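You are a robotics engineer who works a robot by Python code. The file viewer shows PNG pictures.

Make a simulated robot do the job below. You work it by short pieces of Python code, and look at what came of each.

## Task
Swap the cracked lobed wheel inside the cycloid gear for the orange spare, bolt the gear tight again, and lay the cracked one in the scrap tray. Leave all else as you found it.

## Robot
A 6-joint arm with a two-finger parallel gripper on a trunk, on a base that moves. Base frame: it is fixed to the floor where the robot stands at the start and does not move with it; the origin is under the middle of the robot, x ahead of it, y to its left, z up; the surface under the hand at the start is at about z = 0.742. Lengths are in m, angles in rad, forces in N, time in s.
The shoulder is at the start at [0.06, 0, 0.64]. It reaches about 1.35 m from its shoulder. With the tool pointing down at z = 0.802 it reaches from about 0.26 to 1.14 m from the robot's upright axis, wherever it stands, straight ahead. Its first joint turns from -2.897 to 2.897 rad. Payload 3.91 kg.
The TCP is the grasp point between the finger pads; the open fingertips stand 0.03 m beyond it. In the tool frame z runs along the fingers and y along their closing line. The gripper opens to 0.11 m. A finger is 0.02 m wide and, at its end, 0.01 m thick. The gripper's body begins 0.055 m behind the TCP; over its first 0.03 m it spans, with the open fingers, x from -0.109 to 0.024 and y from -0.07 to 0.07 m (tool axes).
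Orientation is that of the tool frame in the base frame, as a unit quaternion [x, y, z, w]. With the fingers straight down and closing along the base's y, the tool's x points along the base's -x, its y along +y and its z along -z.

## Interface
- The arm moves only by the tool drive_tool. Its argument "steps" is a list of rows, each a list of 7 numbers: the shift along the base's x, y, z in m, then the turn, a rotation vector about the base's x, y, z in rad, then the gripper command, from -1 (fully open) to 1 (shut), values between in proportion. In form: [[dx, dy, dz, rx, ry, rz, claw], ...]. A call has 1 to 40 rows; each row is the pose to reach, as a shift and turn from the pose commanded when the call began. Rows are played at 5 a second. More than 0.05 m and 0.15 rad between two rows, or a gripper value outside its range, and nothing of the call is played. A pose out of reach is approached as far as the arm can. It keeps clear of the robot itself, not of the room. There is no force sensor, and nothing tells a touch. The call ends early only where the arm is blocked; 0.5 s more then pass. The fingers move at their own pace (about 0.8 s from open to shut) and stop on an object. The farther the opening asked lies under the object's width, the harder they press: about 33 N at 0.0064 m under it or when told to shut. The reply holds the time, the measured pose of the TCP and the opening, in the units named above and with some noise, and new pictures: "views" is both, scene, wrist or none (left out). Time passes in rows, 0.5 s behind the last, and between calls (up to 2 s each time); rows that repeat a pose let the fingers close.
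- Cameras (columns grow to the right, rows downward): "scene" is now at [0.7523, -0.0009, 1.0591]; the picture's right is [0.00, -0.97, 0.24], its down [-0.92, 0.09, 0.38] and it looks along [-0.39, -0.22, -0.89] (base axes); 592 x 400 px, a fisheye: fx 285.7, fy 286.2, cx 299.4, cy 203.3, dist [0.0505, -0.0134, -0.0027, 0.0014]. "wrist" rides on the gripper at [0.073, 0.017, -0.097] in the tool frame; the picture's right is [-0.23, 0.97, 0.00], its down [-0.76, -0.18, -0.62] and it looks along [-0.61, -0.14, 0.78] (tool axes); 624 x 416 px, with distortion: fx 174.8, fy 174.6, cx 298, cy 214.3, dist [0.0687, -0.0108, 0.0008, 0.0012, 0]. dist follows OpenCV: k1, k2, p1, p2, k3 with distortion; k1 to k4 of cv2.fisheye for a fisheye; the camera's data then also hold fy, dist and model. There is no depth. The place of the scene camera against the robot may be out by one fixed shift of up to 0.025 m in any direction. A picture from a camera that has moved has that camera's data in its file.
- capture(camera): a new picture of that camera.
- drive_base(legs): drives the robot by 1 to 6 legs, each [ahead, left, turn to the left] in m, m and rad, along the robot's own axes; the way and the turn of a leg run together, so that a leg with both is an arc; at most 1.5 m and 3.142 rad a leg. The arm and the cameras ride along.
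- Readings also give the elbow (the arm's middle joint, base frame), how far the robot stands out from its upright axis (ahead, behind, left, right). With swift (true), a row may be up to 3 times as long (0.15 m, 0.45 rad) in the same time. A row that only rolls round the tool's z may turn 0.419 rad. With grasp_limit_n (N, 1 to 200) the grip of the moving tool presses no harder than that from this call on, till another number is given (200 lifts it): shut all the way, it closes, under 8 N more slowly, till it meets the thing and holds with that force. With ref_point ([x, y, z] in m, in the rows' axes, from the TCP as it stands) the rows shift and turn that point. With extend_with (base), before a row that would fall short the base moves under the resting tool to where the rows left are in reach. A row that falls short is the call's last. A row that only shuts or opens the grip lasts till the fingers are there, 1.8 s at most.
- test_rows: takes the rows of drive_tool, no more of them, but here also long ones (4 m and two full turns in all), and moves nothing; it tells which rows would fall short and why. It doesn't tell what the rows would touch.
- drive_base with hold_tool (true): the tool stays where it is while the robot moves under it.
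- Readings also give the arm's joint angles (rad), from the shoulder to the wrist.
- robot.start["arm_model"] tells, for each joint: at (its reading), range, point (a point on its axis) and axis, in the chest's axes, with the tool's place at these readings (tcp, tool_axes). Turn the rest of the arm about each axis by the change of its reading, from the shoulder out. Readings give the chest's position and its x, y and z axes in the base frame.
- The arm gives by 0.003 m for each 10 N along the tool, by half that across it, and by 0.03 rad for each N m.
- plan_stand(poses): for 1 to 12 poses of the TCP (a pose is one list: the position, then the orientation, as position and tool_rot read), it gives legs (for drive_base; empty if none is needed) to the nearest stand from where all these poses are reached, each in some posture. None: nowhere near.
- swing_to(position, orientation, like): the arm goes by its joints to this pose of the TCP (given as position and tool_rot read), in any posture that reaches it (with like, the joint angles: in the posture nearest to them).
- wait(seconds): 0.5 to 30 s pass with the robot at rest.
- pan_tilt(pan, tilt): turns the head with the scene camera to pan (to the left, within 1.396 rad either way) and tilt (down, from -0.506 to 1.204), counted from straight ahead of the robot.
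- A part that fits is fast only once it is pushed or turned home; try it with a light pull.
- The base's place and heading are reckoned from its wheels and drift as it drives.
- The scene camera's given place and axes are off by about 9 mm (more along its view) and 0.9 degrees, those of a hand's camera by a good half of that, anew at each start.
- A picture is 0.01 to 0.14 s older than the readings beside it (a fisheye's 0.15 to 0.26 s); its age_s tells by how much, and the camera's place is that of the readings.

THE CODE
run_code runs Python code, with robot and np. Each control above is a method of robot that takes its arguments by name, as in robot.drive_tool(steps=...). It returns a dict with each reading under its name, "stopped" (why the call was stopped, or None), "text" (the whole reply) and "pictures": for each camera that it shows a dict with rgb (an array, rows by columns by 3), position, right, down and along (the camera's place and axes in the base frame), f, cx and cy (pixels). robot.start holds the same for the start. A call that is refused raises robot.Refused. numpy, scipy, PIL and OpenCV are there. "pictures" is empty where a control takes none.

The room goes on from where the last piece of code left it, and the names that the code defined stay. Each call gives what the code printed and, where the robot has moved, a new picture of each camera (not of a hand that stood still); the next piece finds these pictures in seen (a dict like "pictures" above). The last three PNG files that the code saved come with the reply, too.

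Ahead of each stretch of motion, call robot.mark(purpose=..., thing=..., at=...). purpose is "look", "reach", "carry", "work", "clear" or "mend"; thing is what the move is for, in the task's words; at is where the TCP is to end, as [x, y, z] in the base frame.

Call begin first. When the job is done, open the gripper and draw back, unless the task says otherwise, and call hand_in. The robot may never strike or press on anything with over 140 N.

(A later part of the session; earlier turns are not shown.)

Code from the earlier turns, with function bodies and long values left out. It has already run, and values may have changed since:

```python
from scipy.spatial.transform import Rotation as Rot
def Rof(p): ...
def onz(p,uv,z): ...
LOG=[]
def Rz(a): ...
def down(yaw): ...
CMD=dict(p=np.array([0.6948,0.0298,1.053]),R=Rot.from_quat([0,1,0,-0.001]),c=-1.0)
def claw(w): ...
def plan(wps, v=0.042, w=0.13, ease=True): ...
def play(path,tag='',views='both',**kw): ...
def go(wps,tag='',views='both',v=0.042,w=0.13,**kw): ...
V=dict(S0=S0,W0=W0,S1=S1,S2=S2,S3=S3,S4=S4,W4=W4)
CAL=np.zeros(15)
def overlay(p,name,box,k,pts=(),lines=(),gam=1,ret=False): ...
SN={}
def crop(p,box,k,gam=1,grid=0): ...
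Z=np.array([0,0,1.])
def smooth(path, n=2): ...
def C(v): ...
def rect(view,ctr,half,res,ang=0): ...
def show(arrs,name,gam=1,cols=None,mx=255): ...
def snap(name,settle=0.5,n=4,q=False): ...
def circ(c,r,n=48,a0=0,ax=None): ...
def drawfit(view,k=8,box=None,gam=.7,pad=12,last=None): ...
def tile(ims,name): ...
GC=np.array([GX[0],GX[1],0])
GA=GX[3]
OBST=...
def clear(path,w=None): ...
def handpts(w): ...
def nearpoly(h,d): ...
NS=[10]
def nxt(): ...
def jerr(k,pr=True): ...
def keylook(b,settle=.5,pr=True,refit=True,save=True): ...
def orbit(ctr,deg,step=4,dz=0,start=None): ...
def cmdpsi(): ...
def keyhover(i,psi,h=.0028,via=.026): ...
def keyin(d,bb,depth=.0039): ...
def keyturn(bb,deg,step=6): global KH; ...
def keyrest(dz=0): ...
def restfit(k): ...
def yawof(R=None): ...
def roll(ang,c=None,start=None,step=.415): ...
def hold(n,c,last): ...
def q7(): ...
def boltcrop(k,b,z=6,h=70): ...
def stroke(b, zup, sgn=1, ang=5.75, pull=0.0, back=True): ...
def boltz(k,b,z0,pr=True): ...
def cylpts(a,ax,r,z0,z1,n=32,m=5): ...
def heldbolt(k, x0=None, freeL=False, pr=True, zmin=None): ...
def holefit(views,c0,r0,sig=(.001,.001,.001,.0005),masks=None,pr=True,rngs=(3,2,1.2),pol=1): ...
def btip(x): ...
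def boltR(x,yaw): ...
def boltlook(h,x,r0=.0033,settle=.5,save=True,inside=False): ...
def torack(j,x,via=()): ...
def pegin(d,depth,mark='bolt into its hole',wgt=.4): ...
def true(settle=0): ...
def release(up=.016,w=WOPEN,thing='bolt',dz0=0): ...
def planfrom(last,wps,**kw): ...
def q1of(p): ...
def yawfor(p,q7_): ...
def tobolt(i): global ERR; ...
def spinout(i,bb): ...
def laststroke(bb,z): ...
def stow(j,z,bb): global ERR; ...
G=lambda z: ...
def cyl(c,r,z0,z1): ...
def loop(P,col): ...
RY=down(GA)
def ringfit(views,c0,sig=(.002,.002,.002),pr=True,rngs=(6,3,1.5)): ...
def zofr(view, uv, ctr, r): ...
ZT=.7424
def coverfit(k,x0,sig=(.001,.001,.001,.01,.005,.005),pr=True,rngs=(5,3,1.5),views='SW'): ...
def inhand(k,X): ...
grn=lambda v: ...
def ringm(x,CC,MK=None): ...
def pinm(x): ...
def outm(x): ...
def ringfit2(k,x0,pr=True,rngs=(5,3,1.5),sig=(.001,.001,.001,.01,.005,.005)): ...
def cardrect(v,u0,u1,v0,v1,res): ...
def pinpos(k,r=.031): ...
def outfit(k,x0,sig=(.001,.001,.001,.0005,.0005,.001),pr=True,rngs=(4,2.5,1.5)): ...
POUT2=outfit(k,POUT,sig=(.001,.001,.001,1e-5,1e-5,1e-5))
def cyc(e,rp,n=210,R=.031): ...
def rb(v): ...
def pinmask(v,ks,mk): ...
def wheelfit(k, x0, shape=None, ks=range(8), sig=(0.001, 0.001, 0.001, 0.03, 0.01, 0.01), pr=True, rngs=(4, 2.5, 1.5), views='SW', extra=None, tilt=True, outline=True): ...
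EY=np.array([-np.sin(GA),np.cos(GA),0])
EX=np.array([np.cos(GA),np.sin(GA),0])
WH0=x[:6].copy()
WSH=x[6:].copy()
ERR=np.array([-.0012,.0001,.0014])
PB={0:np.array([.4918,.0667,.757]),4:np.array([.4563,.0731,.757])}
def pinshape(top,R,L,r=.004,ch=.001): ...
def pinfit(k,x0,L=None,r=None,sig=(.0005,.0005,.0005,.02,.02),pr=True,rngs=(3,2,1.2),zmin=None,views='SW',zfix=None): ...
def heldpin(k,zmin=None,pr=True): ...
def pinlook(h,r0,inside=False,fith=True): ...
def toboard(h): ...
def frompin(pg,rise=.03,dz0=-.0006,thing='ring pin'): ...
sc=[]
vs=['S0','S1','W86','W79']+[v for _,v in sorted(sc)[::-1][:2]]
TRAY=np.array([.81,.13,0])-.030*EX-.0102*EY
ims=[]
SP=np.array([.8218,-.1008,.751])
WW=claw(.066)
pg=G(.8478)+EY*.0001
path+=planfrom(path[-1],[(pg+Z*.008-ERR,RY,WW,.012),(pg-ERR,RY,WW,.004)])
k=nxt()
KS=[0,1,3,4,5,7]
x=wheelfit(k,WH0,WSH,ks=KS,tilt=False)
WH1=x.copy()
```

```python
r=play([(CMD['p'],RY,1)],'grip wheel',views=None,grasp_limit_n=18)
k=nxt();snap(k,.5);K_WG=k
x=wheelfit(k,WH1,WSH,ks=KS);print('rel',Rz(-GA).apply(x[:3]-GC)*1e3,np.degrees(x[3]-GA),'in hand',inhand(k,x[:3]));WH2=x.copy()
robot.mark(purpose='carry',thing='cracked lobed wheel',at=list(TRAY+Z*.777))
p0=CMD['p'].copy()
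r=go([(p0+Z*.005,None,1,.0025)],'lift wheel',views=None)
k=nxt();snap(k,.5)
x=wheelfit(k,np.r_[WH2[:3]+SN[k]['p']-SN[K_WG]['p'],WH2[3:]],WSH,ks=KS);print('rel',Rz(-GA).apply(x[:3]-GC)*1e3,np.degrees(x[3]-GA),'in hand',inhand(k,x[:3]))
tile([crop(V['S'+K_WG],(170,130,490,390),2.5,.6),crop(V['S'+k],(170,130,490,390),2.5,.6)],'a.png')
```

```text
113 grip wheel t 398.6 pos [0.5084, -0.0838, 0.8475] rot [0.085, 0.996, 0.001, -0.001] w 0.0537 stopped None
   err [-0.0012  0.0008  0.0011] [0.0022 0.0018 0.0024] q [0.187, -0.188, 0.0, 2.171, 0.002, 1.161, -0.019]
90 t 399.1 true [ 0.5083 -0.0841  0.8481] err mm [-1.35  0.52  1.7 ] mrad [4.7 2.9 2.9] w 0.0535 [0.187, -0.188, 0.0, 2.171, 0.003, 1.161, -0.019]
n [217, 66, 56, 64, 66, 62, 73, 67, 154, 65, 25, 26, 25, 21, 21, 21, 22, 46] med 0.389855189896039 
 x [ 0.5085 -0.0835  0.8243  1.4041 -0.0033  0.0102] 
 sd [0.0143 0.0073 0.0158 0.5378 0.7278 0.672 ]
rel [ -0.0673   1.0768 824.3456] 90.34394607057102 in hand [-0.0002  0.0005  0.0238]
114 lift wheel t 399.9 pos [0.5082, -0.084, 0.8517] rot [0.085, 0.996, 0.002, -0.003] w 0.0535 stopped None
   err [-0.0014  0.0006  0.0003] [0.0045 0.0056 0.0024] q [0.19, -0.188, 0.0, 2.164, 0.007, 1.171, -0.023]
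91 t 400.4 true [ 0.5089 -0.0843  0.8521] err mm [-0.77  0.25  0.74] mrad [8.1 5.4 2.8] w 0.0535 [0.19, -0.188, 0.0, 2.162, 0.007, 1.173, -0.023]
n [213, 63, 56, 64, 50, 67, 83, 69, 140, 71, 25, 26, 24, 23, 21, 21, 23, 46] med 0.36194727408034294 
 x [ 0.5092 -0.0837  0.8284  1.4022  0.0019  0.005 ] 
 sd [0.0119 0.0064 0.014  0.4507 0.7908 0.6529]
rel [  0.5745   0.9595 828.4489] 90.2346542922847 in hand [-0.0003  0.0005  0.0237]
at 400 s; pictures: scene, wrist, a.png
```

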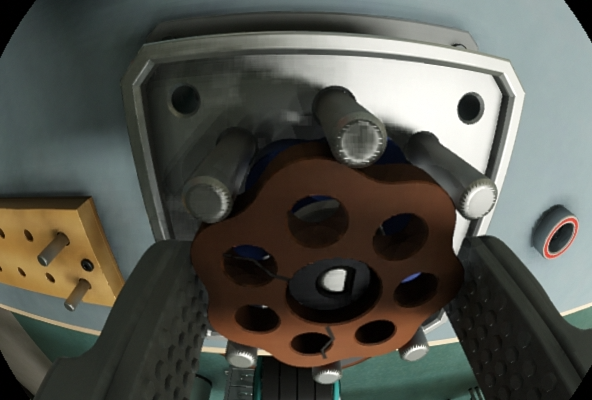

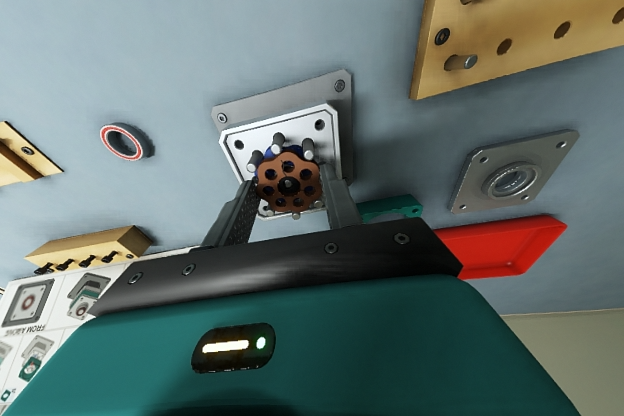

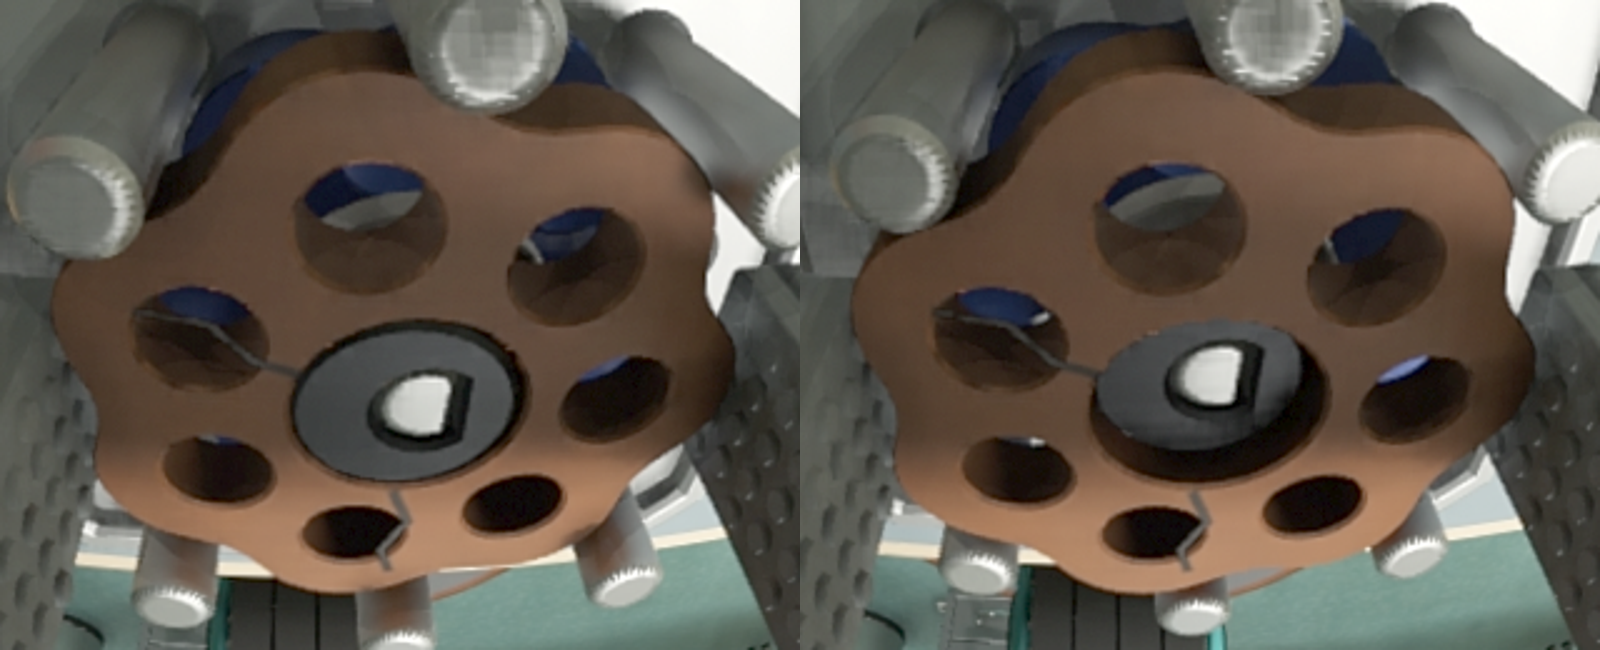

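```python
WHAND=inhand(k,x[:3]);WHR=SN[k]['R'].inv()*Rot.from_rotvec([x[4],x[5],0])*Rz(x[3])
p0=CMD['p']+[-.0003,.0002,0]
path=plan([(p0+Z*.012,None,1,.003),(p0+Z*.028,None,1,.008),(G(.892)+[.012,.018,0],None,1,.025),(G(.895)+[.035,.06,0],None,1,.03)])
r=play(path,'lift wheel out',views=None)
k=nxt();snap(k,.5);K_BARE=k
tile([crop(V['S'+k],(330,120,592,400),3,.7),crop(V['W'+k],(140,80,280,220),6,.7)],'a.png')
```

```text
115 lift wheel out t 403.0 pos [0.5421, -0.0236, 0.8957] rot [0.085, 0.996, 0.002, -0.001] w 0.0535 stopped None
   err [-0.0013  0.001   0.0007] [0.0042 0.0016 0.0024] q [0.051, -0.166, 0.0, 2.059, 0.003, 1.25, 0.119]
92 t 403.5 true [ 0.5428 -0.0235  0.8954] err mm [-0.64  1.11  0.41] mrad [4.1 3.2 3.1] w 0.0535 [0.051, -0.166, 0.0, 2.059, 0.003, 1.248, 0.119]
at 404 s; pictures: scene, wrist, a.png
```

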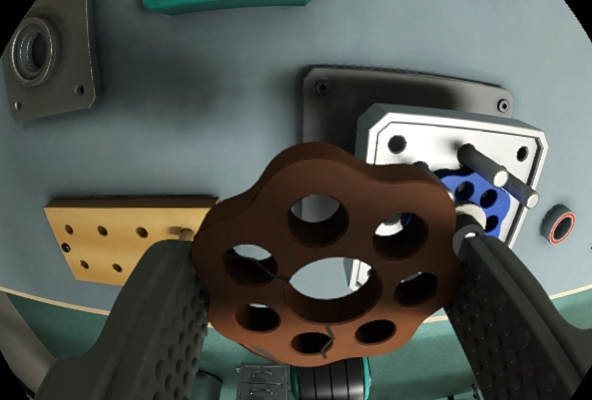

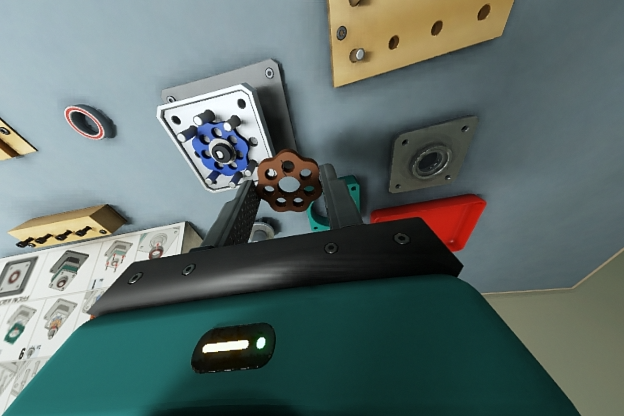

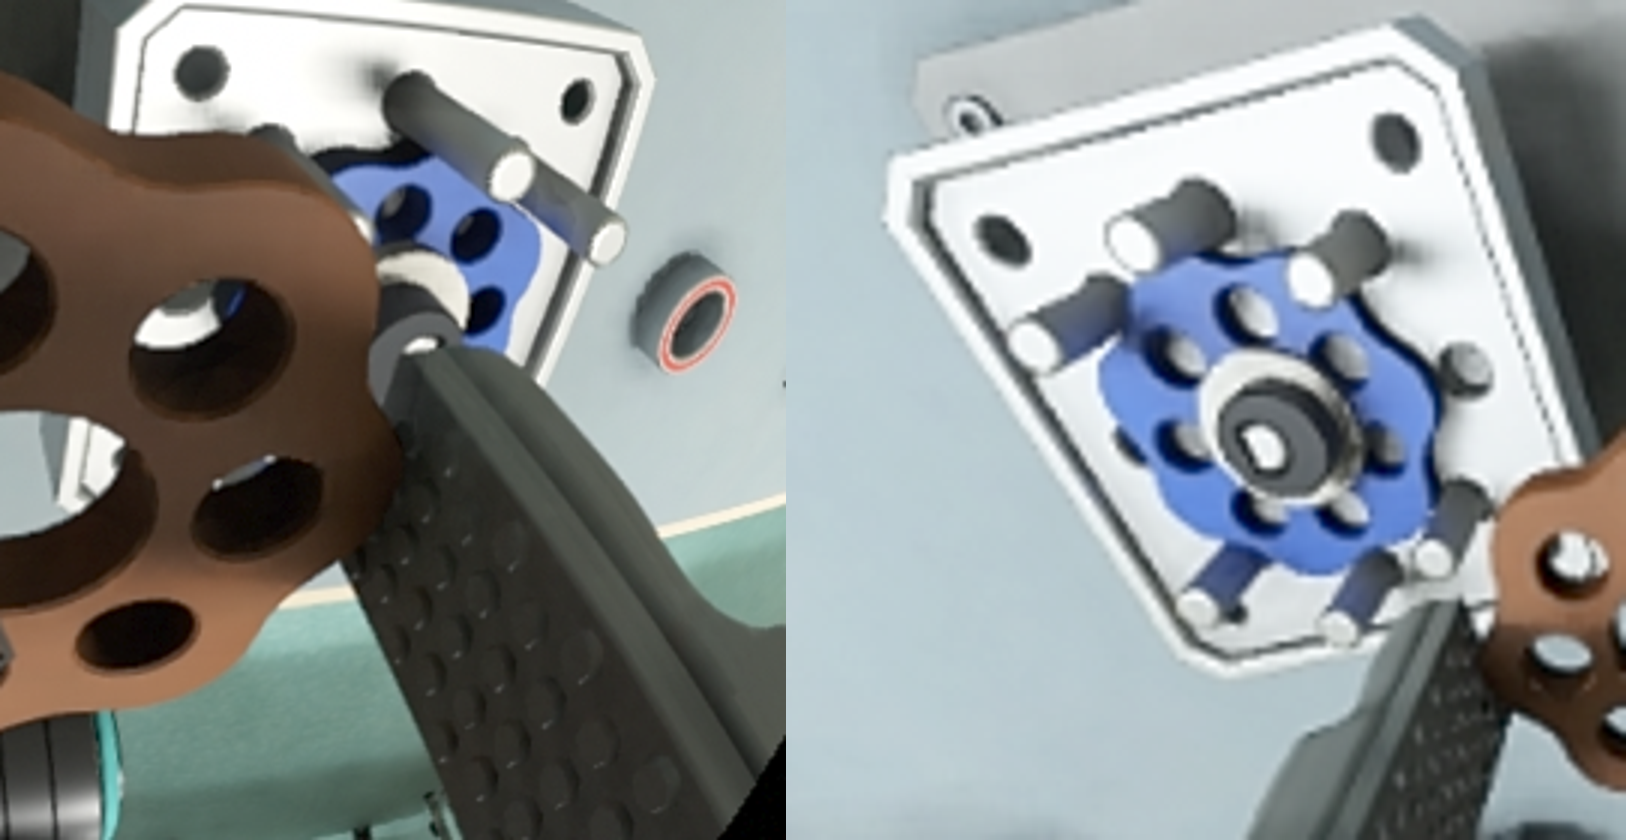

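```python
pt=TRAY+Z*.7765
path=smooth(plan([([.66,.05,.885],RY,1),(pt+[-.025,-.015,.07],RY,1),(pt+Z*.025-ERR,RY,1,.03)],v=.042),2)
path+=planfrom(path[-1],[(pt+Z*.007-ERR,RY,1,.012),(pt-ERR,RY,1,.003)]);clear(path,.054)
r=play(path,'to tray',views=None)
k=nxt();snap(k,.5)
x=wheelfit(k,np.r_[SN[k]['p']+SN[k]['R'].apply(WHAND),WH2[3],0,0],WSH,ks=[]);print('in hand',inhand(k,x[:3]))
```

```text
{('fingers', 'table'): 3, ('fingers', 'tray'): -10}
116 to tray t 406.6 pos [0.7782, 0.125, 0.7785] rot [0.085, 0.996, 0.0, 0.001] w 0.0535 stopped None
   err [-0.0017 -0.      0.0034] [-0.0002 -0.002   0.0024] q [-0.173, 0.295, 0.0, 1.747, 0.0, 1.096, 0.342]
93 t 407.1 true [0.7797 0.1253 0.7778] err mm [-0.19  0.26  2.72] mrad [ 2.5 -0.7  4.3] w 0.0535 [-0.173, 0.297, 0.0, 1.745, 0.002, 1.094, 0.34]
n [85, 79, 68, 68, 42, 10, 21, 16, 82, 54, 21, 22, 21, 13, 16, 20, 21, 28] med 0.3070955047943539 
 x [ 0.7802  0.1257  0.7542  1.4015 -0.0082  0.0021] 
 sd [0.0161 0.0081 0.0192 0.6066 0.9905 1.1659]
in hand [-0.0004  0.0004  0.0236]
at 407 s; pictures: scene, wrist
```

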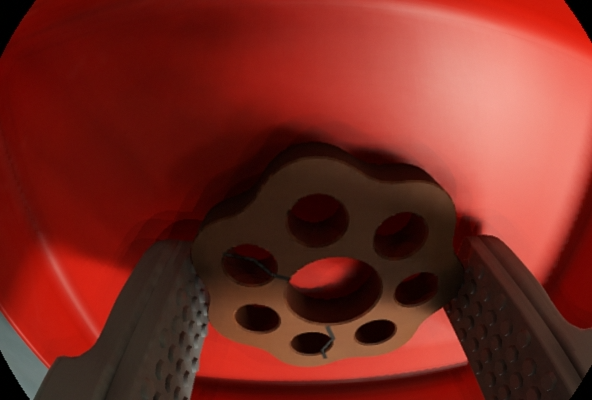

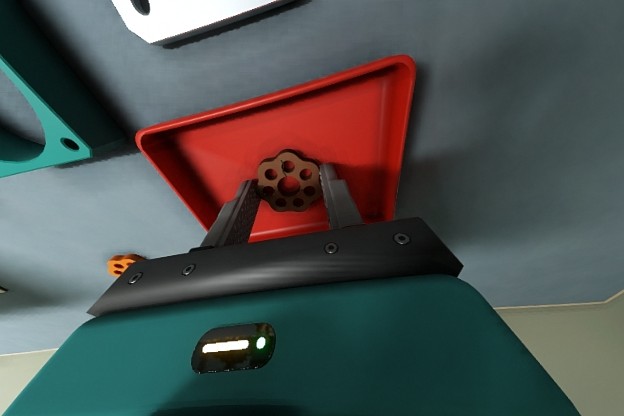

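```python
PSCRAP=x.copy()
p0=CMD['p']+Z*.0008
robot.mark(purpose='clear',thing='cracked lobed wheel',at=list(p0+Z*.035))
r=play([(p0,RY,1),(p0,RY,claw(.058)),(p0,RY,WW),(p0+Z*.006,RY,WW),(p0+Z*.028,RY,WW)],'release wheel',views=None)
ysp=GA-np.radians(18.9);RS=down(ysp);ph=np.r_[SP[:2],.802]
robot.mark(purpose='reach',thing='orange spare wheel',at=[SP[0],SP[1],.7742])
path=smooth(plan([(CMD['p']+[.004,-.03,.028],down(GA-.03),WW),(ph+[-.006,.05,.03],down(ysp+.04),WW),(ph-ERR,RS,WW,.025)],v=.042),2);clear(path)
r=play(path,'to spare',views=None)
k=nxt();snap(k,.5);K_SP=k
x=wheelfit(k,np.r_[SP[:2],ZT+.008,ysp+np.pi/2,0,0],WSH,ks=[],tilt=False,rngs=(8,5,2.5,1.5),sig=(.002,.002,.001,.05,.01,.01));print('in hand',inhand(k,x[:3]),np.degrees(x[3]-ysp));SP0=x.copy()
tile([drawfit('S'+k,3.5),drawfit('W'+k,9)],'a.png')
```

```text
117 release wheel t 408.8 pos [0.7792, 0.1256, 0.8051] rot [0.089, 0.996, 0.001, -0.001] w 0.0654 stopped None
   err [-0.0007  0.0006  0.0012] [ 0.0022  0.0018 -0.0056] q [-0.173, 0.279, 0.0, 1.714, 0.002, 1.145, 0.349]
{('fingers', 'table'): 29, ('fingers', 'tray'): 27}
118 to spare t 410.9 pos [0.8215, -0.1021, 0.8023] rot [0.249, 0.968, 0.0, 0.002] w 0.0654 stopped None
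   err [-0.0015 -0.0012  0.0017] [-0.001  -0.0039 -0.001 ] q [0.134, 0.342, 0.0, 1.632, 0.0, 1.159, 0.37]
94 t 411.4 true [ 0.8226 -0.1026  0.8016] err mm [-0.37 -1.72  1.04] mrad [-0.6 -4.5 -1.1] w 0.0654 [0.134, 0.34, 0.0, 1.632, -0.002, 1.159, 0.37]
n [397, 64, 60, 61, 68, 67, 79, 74, 131, 124, 22, 22, 23, 19, 19, 18, 20, 40] med 0.25867201580710186 
 x [ 0.8215 -0.1003  0.7503  1.0841  0.      0.    ] 
 sd [ 0.01    0.0073  0.0147  0.5109 10.     10.    ]
in hand [0.0023 0.0014 0.0513] 90.90976836722972
at 411 s; pictures: scene, wrist, a.png
```

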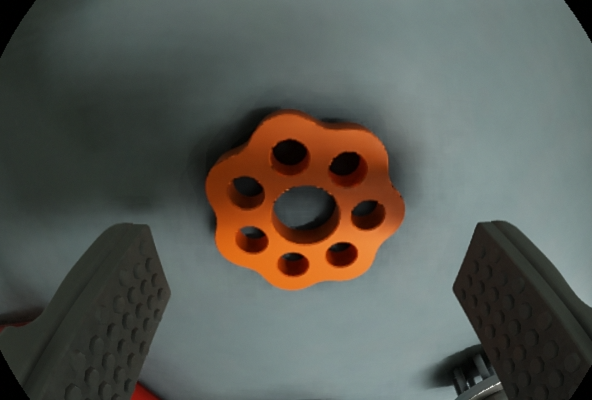

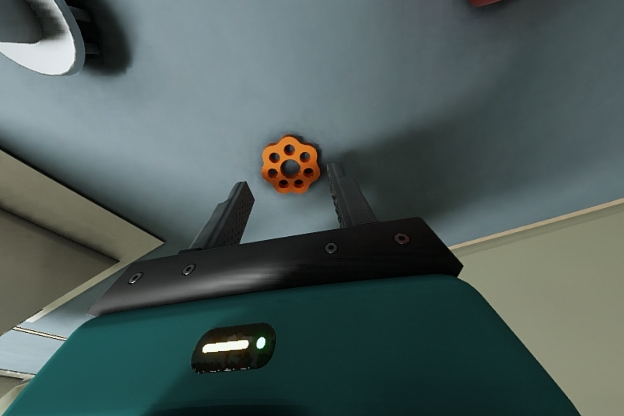

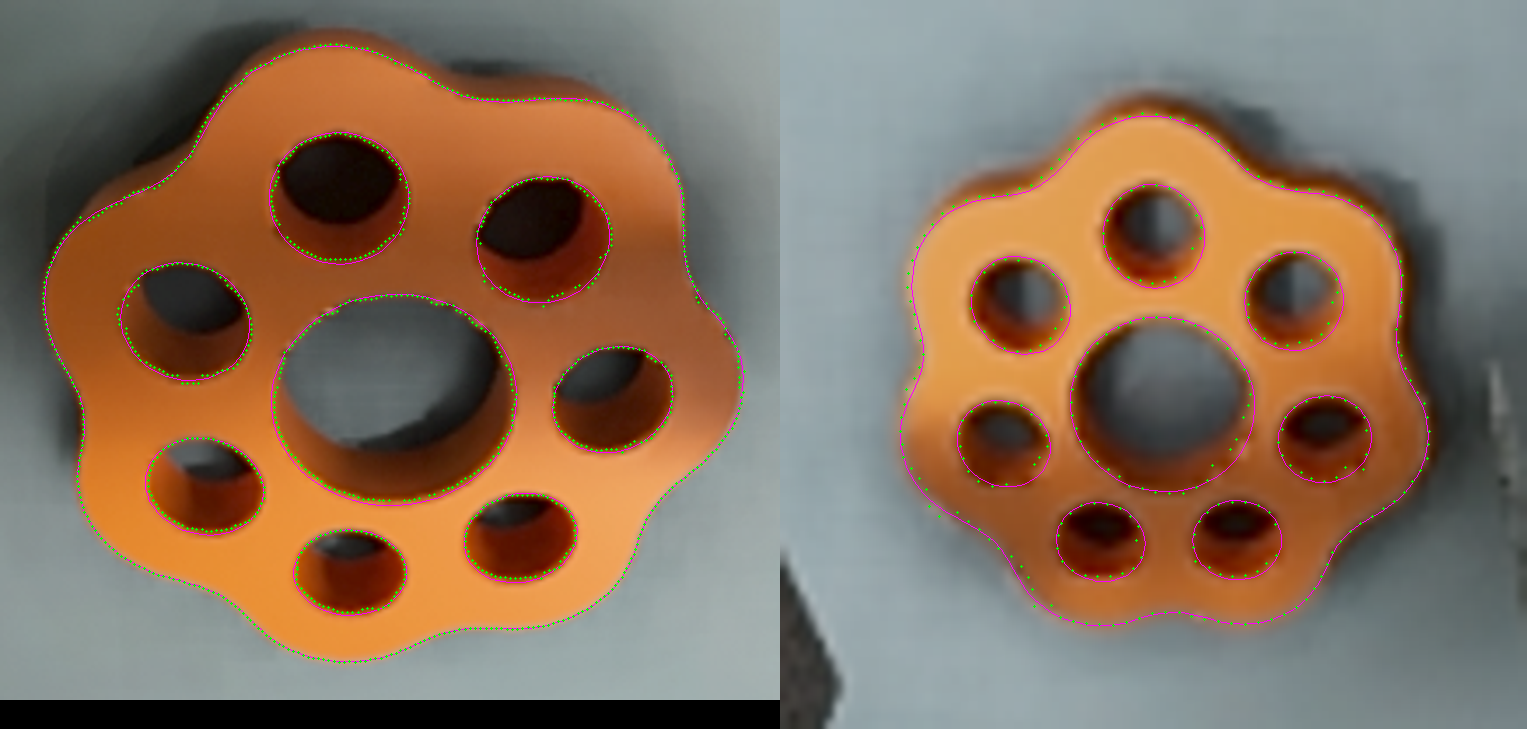

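```python
k=K_SP
ph0=GA+np.pi/2+np.pi/7
def drivepins(c,ph,z0,z1,r=.003,rc=.0173):
    return [np.vstack([circ(np.r_[c[:2],z]+rc*np.array([np.cos(a),np.sin(a),0]),r,24) for z in(z0,z1)]) for a in ph+np.arange(7)*2*np.pi/7]
ims=[]
for v,box,kk in(('W'+k,(20,0,140,90),8),('S'+k,(420,330,530,400),8)):
    L=[(circ(np.r_[POUT2[:2],ZT]+.0173*np.array([np.cos(a),np.sin(a),0]),.003),'lime') for a in ph0+np.arange(7)*2*np.pi/7]+[(circ(np.r_[POUT2[:2],ZT+.025],.025),'red')]
    ims.append(overlay(C(v),None,box,kk,lines=L,gam=.5,ret=True))
tile(ims,'a.png')
tile([crop(V['W'+k],(20,0,140,90),8,.45),crop(V['S'+k],(420,330,530,400),8,.45)],'b.png')
```

```text
at 411 s; pictures: a.png, b.png
```

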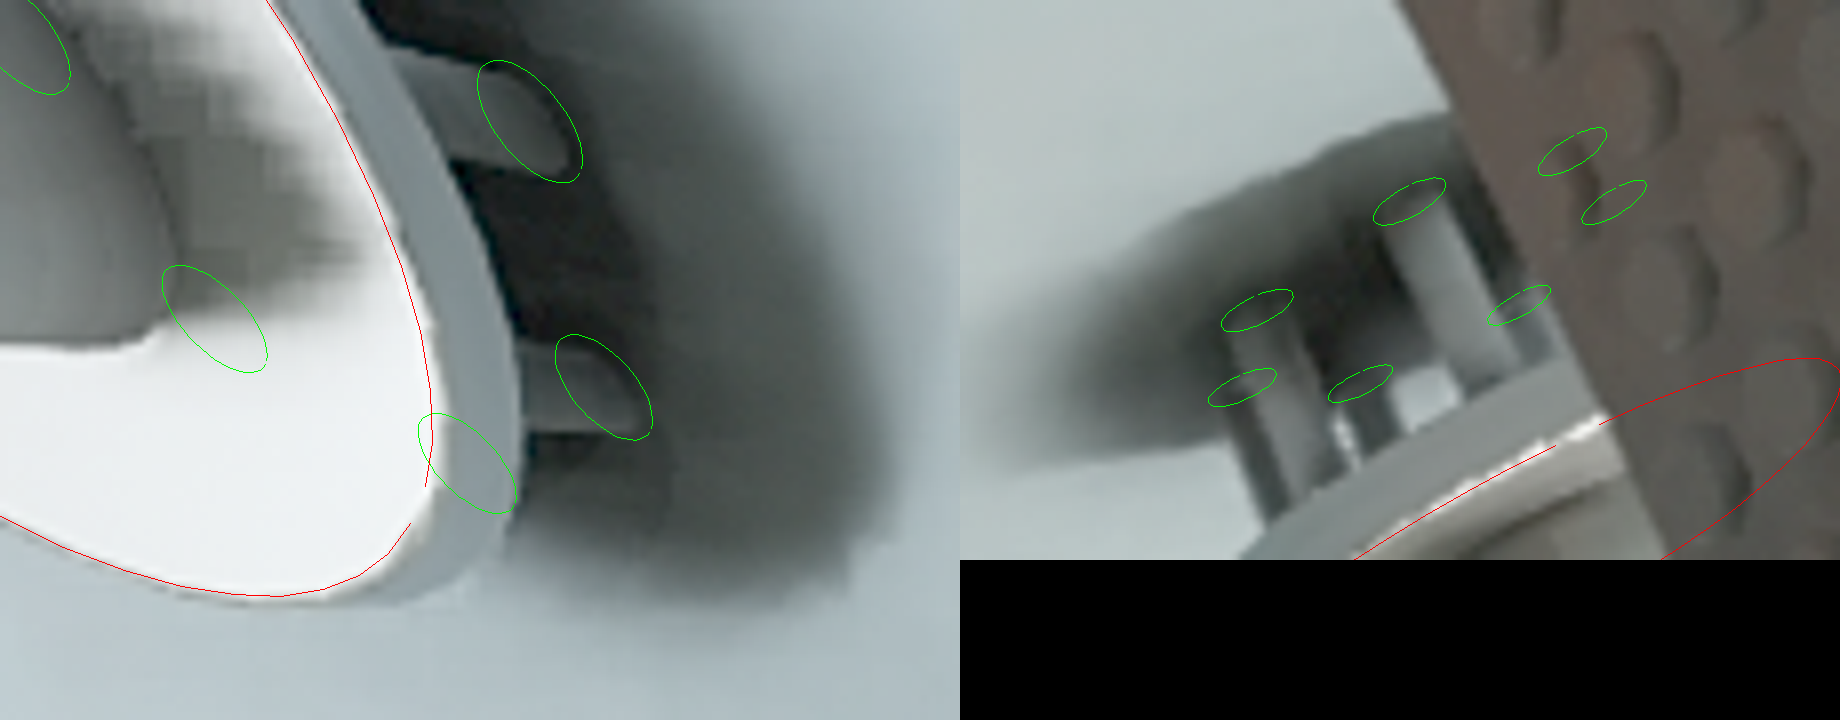

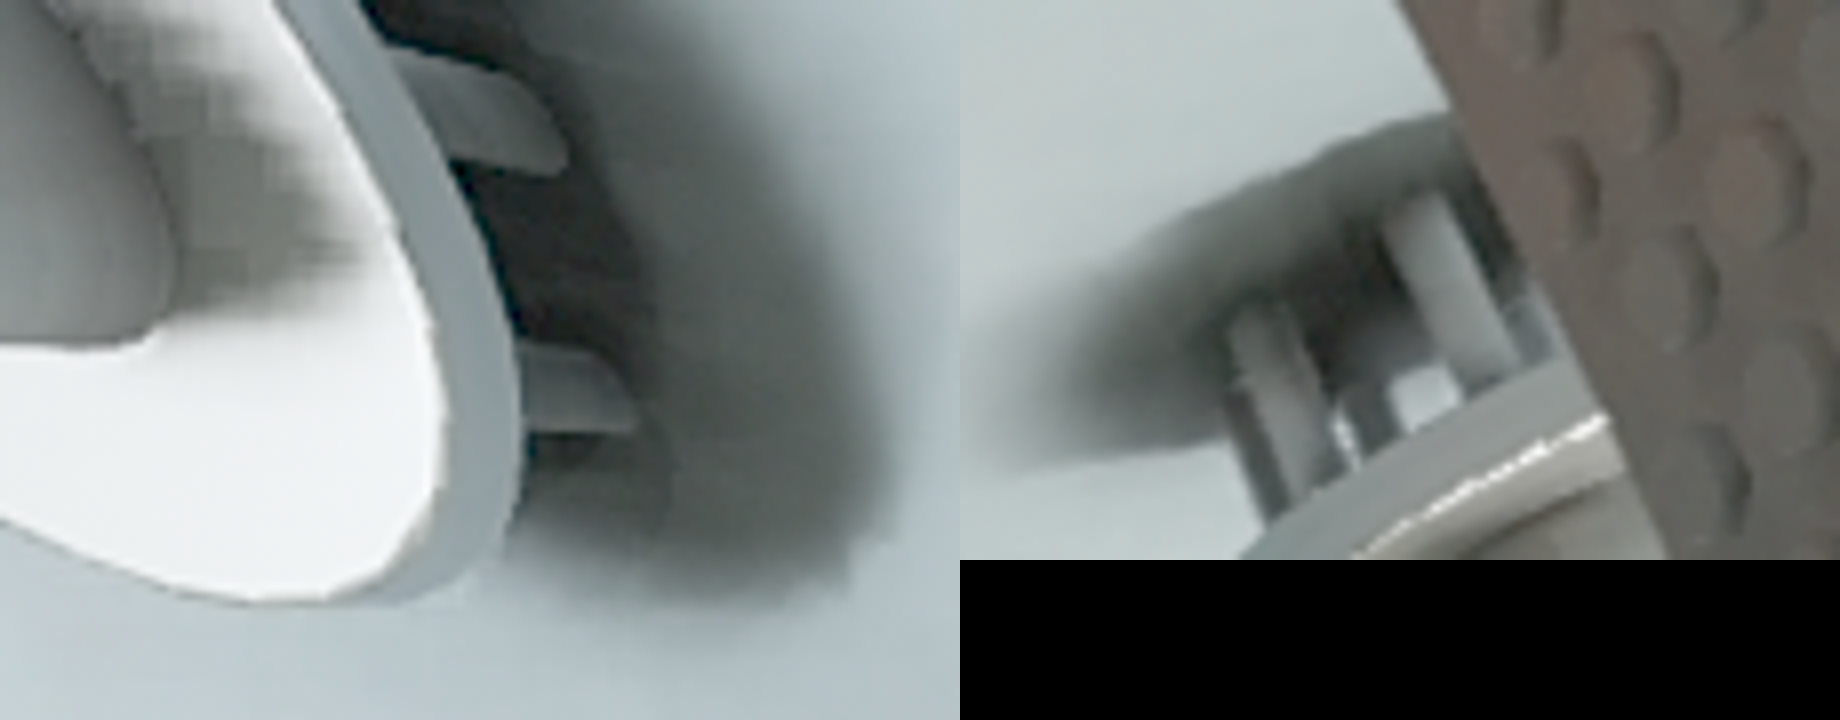

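```python
ysp=SP0[3]-np.pi/2;RS=down(ysp);E=np.array([-.0006,-.0008,.0012])
pg=SP0[:3]+Z*.0238-RS.apply([0,.0009,0])
robot.mark(purpose='reach',thing='orange spare wheel',at=list(pg))
path=plan([(pg+Z*.008-E,RS,WW,.012),(pg-E,RS,WW,.004)]);path+=hold(1,WW,path[-1])+hold(1,1,path[-1])
r=play(path,'grip spare',views=None,grasp_limit_n=25)
k=nxt();snap(k,.5);K_SPG=k
x=wheelfit(k,SP0,WSH,ks=[]);WHAND=inhand(k,x[:3]);WHR=SN[k]['R'].inv()*Rot.from_rotvec([x[4],x[5],0])*Rz(x[3])
print('in hand',WHAND,(RY*WHR*Rz(-GA-np.pi/2)).as_rotvec())
tile([drawfit('S'+k,3),drawfit('W'+k,9)],'a.png')
```

```text
119 grip spare t 415.0 pos [0.8192, -0.1025, 0.7795] rot [0.24, 0.971, -0.002, 0.0] w 0.0 stopped None
   err [-0.0025 -0.0022  0.0066] [-0.0039  0.001   0.002 ] q [0.133, 0.354, 0.0, 1.658, -0.005, 1.127, 0.353]
95 t 415.5 true [ 0.8207 -0.1022  0.7798] err mm [-0.95 -1.9   6.87] mrad [-4.3  2.9  3.6] w 0.0 [0.131, 0.354, 0.0, 1.656, -0.007, 1.129, 0.354]
n [1, 0, 0, 0, 0, 0, 0, 0, 0, 27, 0, 3, 16, 4, 0, 0, 0, 0] med 0.5593298315681974 
 x [ 0.8219 -0.1018  0.748   0.8672  0.0026 -0.0016] 
 sd [ 0.1047  0.265   0.4249  9.1691 10.1347 10.0889]
in hand [-0.0009  0.0011  0.0317] [ 0.0082 -0.0013 -0.2206]
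at 416 s; pictures: scene, wrist, a.png
```

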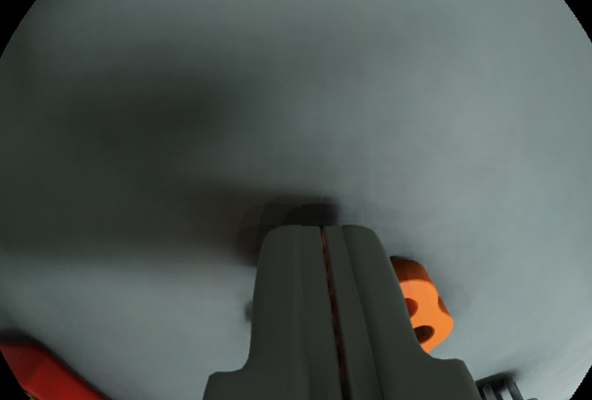

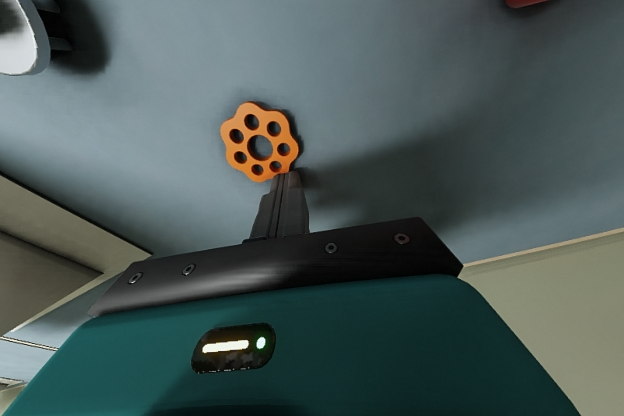

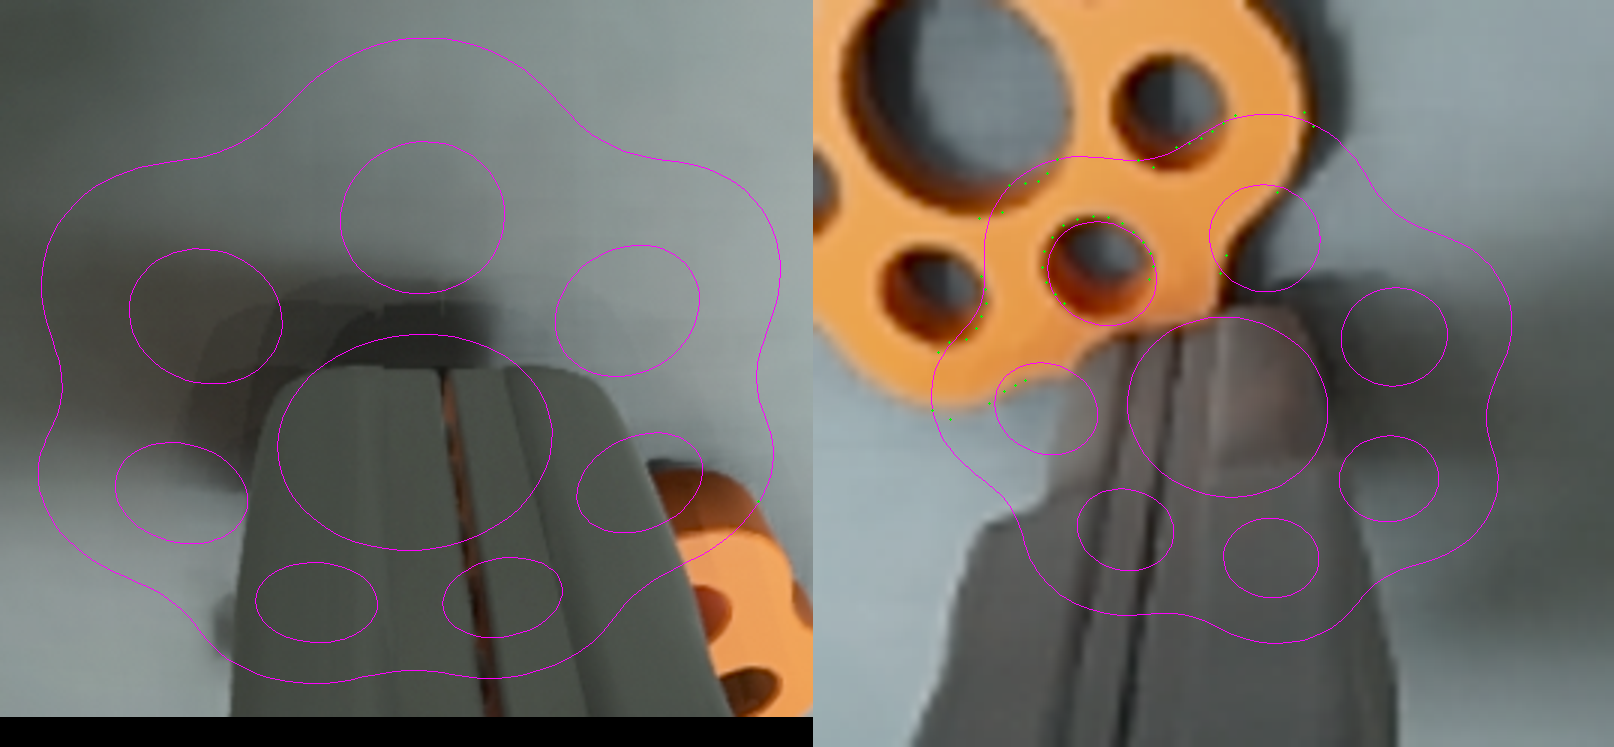

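```python
k=K_SPG
c0=onz(C('W'+k),[[259.5,147]],ZT+.008)[0];print(c0,c0-SP0[:3])
hs=onz(C('W'+k),[[252,122],[274,129],[284,149],[275,166.5],[256.5,169.5],[240.5,157],[236,135.5]],ZT+.008)-c0
a=np.angle(np.exp(7j*np.arctan2(hs[:,1],hs[:,0])).sum())/7+np.pi/7;a+=np.round((SP0[3]-a)/(2*np.pi/7))*2*np.pi/7
print(np.linalg.norm(hs,axis=1),np.degrees(a),np.degrees(SP0[3]))
x=wheelfit(k,np.r_[c0,a,0,0],WSH,ks=[],views='W',sig=(.001,.001,.0003,.03,.03,.03));SP1=x.copy()
tile([drawfit('W'+k,9),crop(V['S'+k],(360,230,480,370),6,.7)],'a.png')
print(LOG[-1]['r']['text'][:900])
```

```text
[ 0.7856 -0.0984  0.7504] [-0.0359  0.0019  0.0001]
[0.0163 0.0168 0.0179 0.0179 0.0181 0.0172 0.0171] 72.21293087945558 62.11578739883349
n [149, 31, 33, 31, 27, 25, 21, 27, 56] med 0.13436703935777666 
 x [ 0.7863 -0.0988  0.7506  1.2709 -0.0021  0.0114] 
 sd [0.0214 0.0478 0.1339 1.6032 3.8718 4.3738]
t: 415.0
position: [0.8192, -0.1025, 0.7795]
tool_rot: [0.24, 0.971, -0.002, 0.0]
gripper_width: 0.0
joint angles: [0.133, 0.354, 0.0, 1.658, -0.005, 1.127, 0.353]
elbow: [0.3069, -0.0372, 1.1796]
joints allow a turn about the tool's z of: [2.618, -3.316]
robot x, y, heading: [-0.0008, 0.0012, 0.003]
stands out: [0.934, 0.305, 0.305, 0.305]
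chest position: [0.0618, -0.0016, 0.6401]
chest axes: [[1.0, 0.0, -0.0035], [0.0, 1.0, 0.0006], [0.0035, -0.0006, 1.0]]
head pan, tilt: [-0.002, 0.499]
at 416 s; pictures: a.png
```

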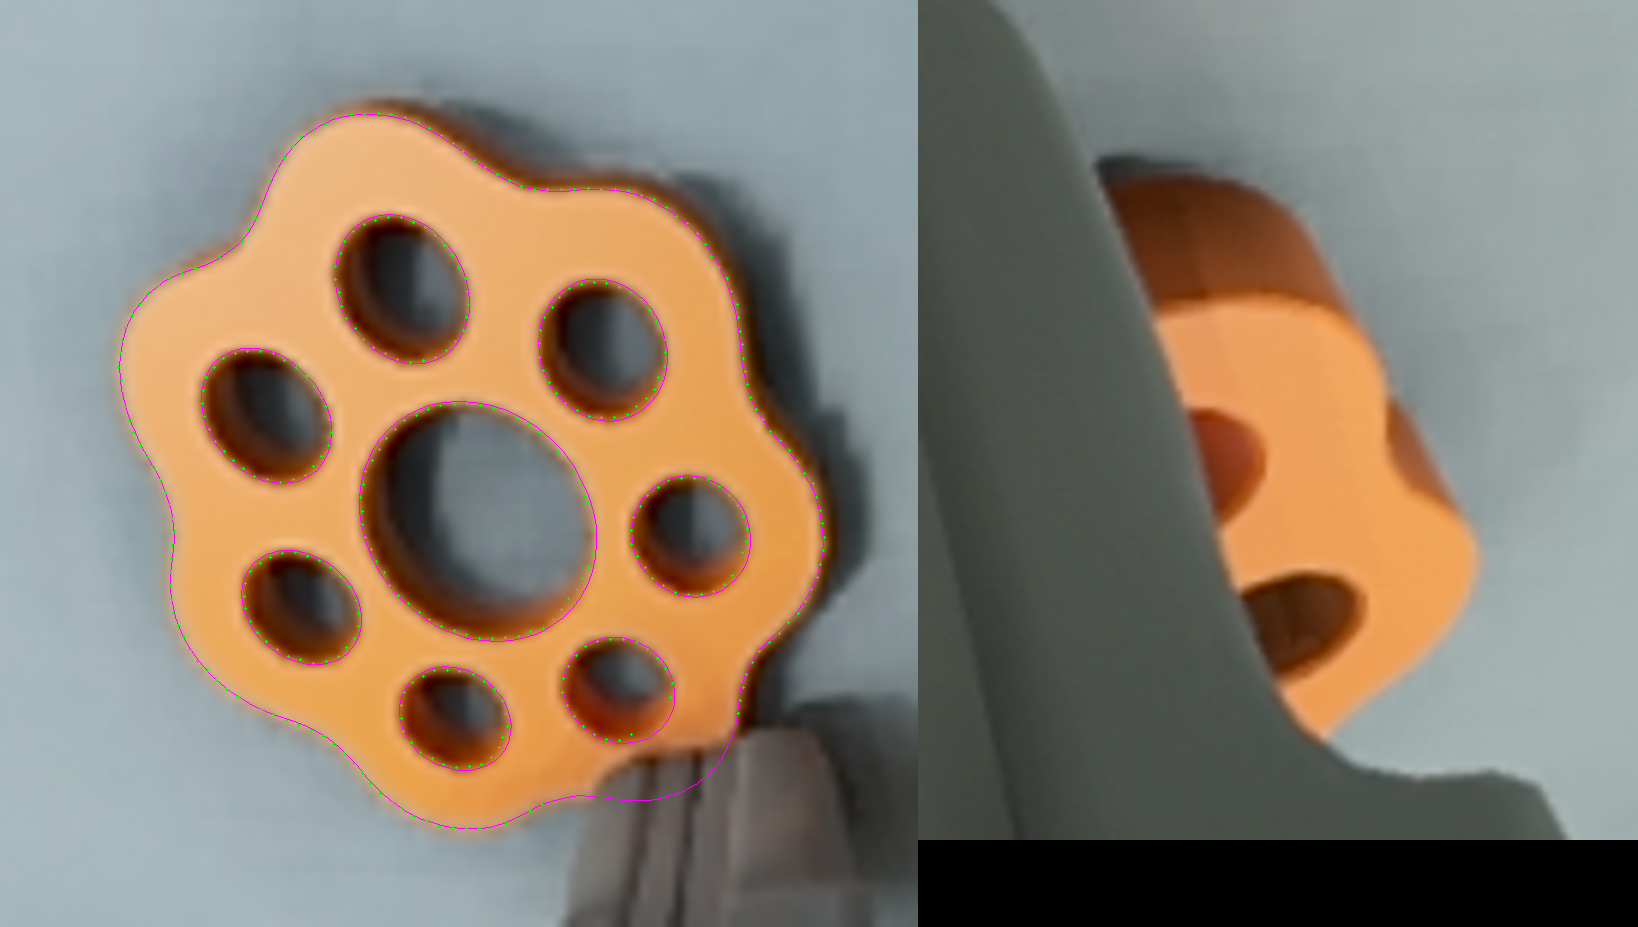

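```python
for k in ('89','93','94','95','83'):
    S=V['S'+k];print(k,{a:S[a] for a in S if a in('f','cx','cy','fy','age_s')},S['r']['head pan, tilt'],S['r']['gripper_width'],np.round(SN[k]['p']-S['r']['position'],4))
tile([crop(V['S89'],(0,180,592,400),1.5,.6),crop(V['S94'],(0,180,592,400),1.5,.6)],'a.png')
tile([crop(V['W89'],(170,140,400,270),4,.7),crop(V['W94'],(170,140,400,270),4,.7)],'b.png')
A=V['S89']['rgb'].astype(float).mean(2);B=V['S94']['rgb'].astype(float).mean(2)
show([np.dstack([A,B,B]).repeat(2,0).repeat(2,1)],'c.png',.6)
```

```text
89 {'f': 285.7, 'cx': 299.4, 'cy': 203.3, 'fy': 286.2, 'age_s': 0.251} [-0.002, 0.499] 0.0664 [-0.0004  0.0005  0.0007]
93 {'f': 285.7, 'cx': 299.4, 'cy': 203.3, 'fy': 286.2, 'age_s': 0.223} [-0.002, 0.499] 0.0535 [ 0.0012  0.0004 -0.0007]
94 {'f': 285.7, 'cx': 299.4, 'cy': 203.3, 'fy': 286.2, 'age_s': 0.234} [-0.002, 0.499] 0.0654 [ 0.0011 -0.0005 -0.0006]
95 {'f': 285.7, 'cx': 299.4, 'cy': 203.3, 'fy': 286.2, 'age_s': 0.229} [-0.002, 0.499] 0.0 [0.0015 0.0003 0.0004]
83 {'f': 285.7, 'cx': 299.4, 'cy': 203.3, 'fy': 286.2, 'age_s': 0.224} [-0.002, 0.499] 0.0065 [-0.0004  0.0002  0.0009]
at 416 s; pictures: a.png, b.png, c.png
```

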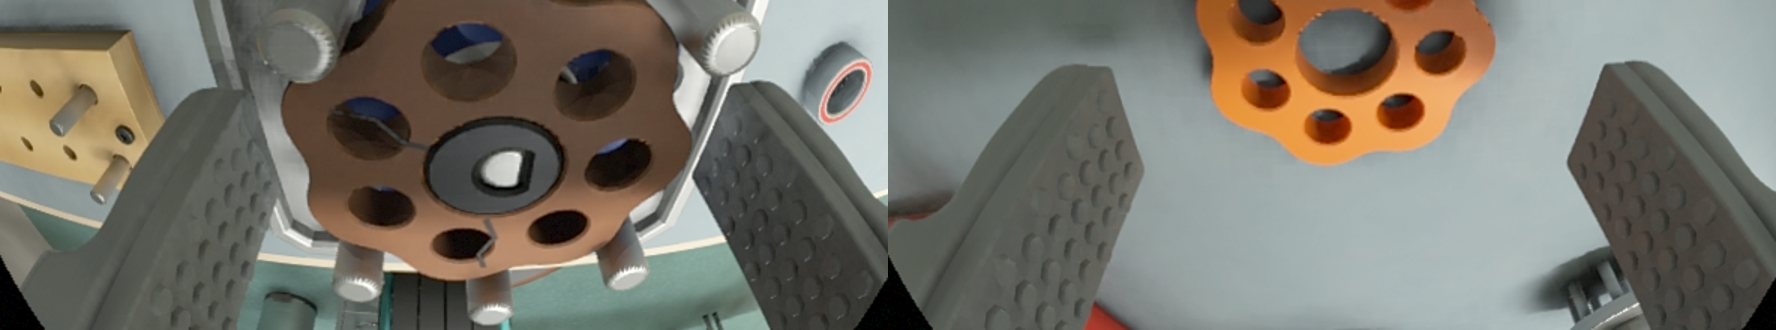

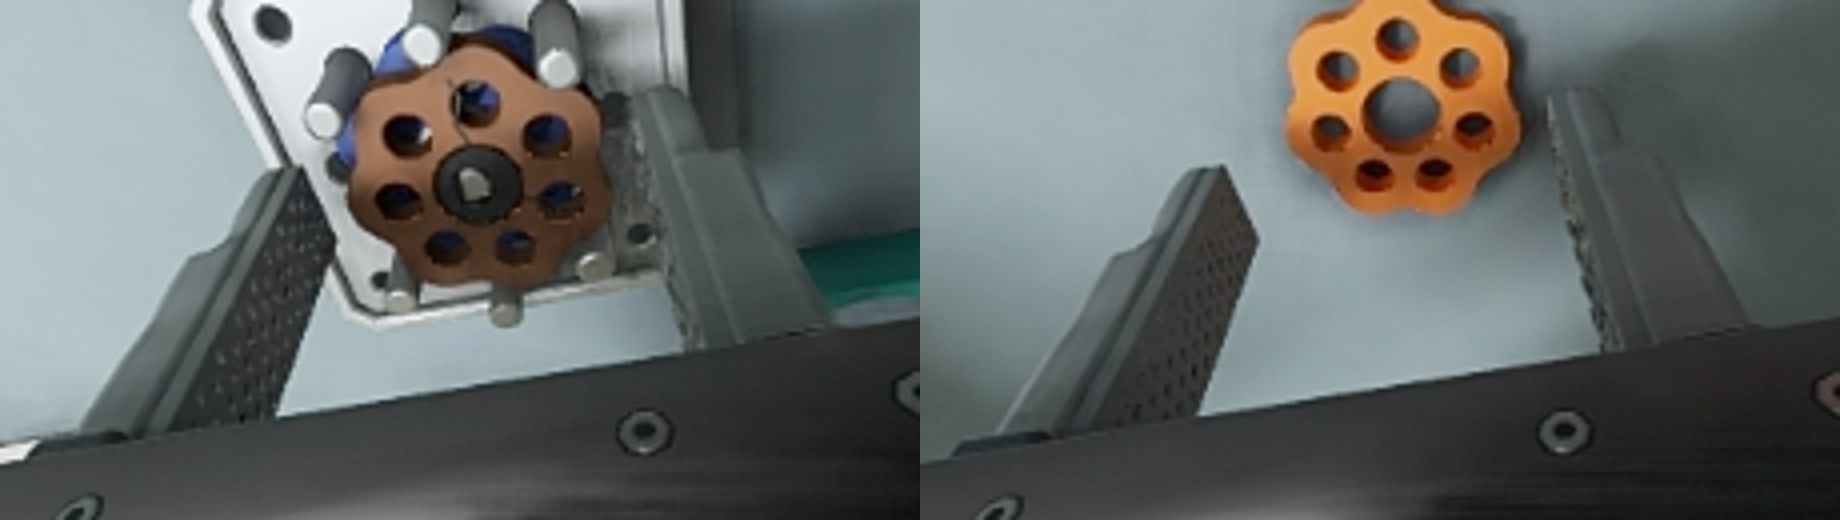

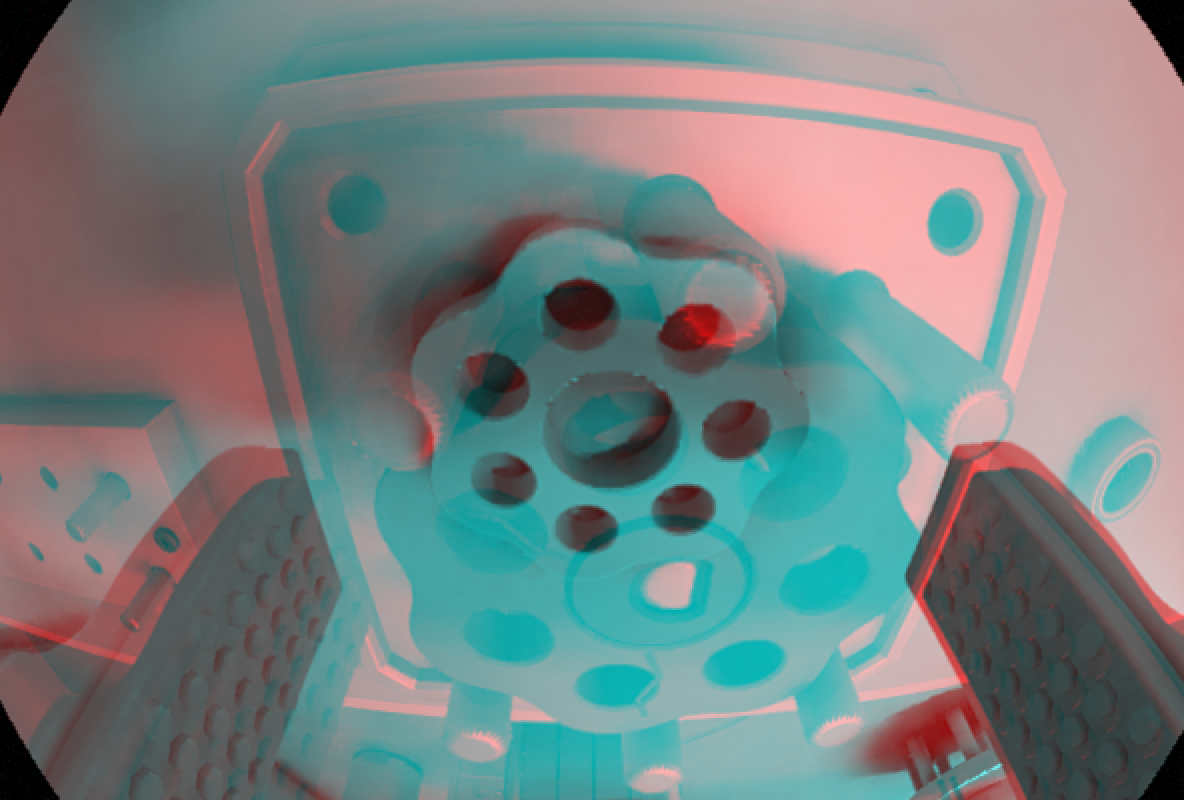

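```python
for k,x0 in(('94',SP0),('93',PSCRAP),('91',np.r_[.5092,-.0837,.8284,1.4022,0,0])):
    for v in 'SW':
        x=wheelfit(k,x0,WSH,ks=[] if k!='91' else KS,views=v,sig=(.003,.003,.003,.03,.05,.05),pr=False);print(k,v,x,'inhand',inhand(k,x[:3]))
print(CAL)
for k in('89','93','94','95'):
    S=V['S'+k];r=S['r'];Rr=Rot.from_quat(r['tool_rot'])
    print(k,Rr.inv().apply(np.array(S['position'])-r['position']),(Rr.inv()*Rot.from_matrix(Rof(S))).as_rotvec())
S=robot.capture(camera='scene');print(S['text'][:1200])
```

```text
94 S [ 0.8215 -0.1003  0.7503  1.0837  0.0008 -0.0028] inhand [0.0023 0.0014 0.0513]
94 W [ 0.8211 -0.1     0.7511  1.0884  0.0097  0.0013] inhand [0.0028 0.0015 0.0505]
93 S [ 0.7803  0.1257  0.7543  1.4034 -0.0107 -0.0067] inhand [-0.0005  0.0004  0.0235]
93 W [ 0.7802  0.1258  0.7542  1.4045 -0.0033  0.0017] inhand [-0.0004  0.0006  0.0237]
91 S [ 0.5092 -0.0837  0.8285  1.4026  0.0025  0.005 ] inhand [-0.0003  0.0005  0.0237]
91 W [ 0.5091 -0.0835  0.8287  1.4045  0.007  -0.0029] inhand [-0.0002  0.0007  0.0234]
[ 0.0097  0.0074 -0.0015 -0.004   0.     -0.0068  0.0038  0.0005 -0.0114 -0.0016  0.0185  0.0039 -0.0067  0.0137 -0.0015]
89 [-0.0448  0.0002 -0.0066] [-0.3862  0.3952 -1.535 ]
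93 [-0.0464  0.0002 -0.0053] [-0.3882  0.3919 -1.5351]
94 [-0.0465 -0.0003 -0.0054] [-0.3902  0.3909 -1.5355]
95 [-0.0465  0.0006 -0.0063] [-0.3909  0.3908 -1.5353]
taken
at 416 s; pictures: none, as the robot has not moved
```

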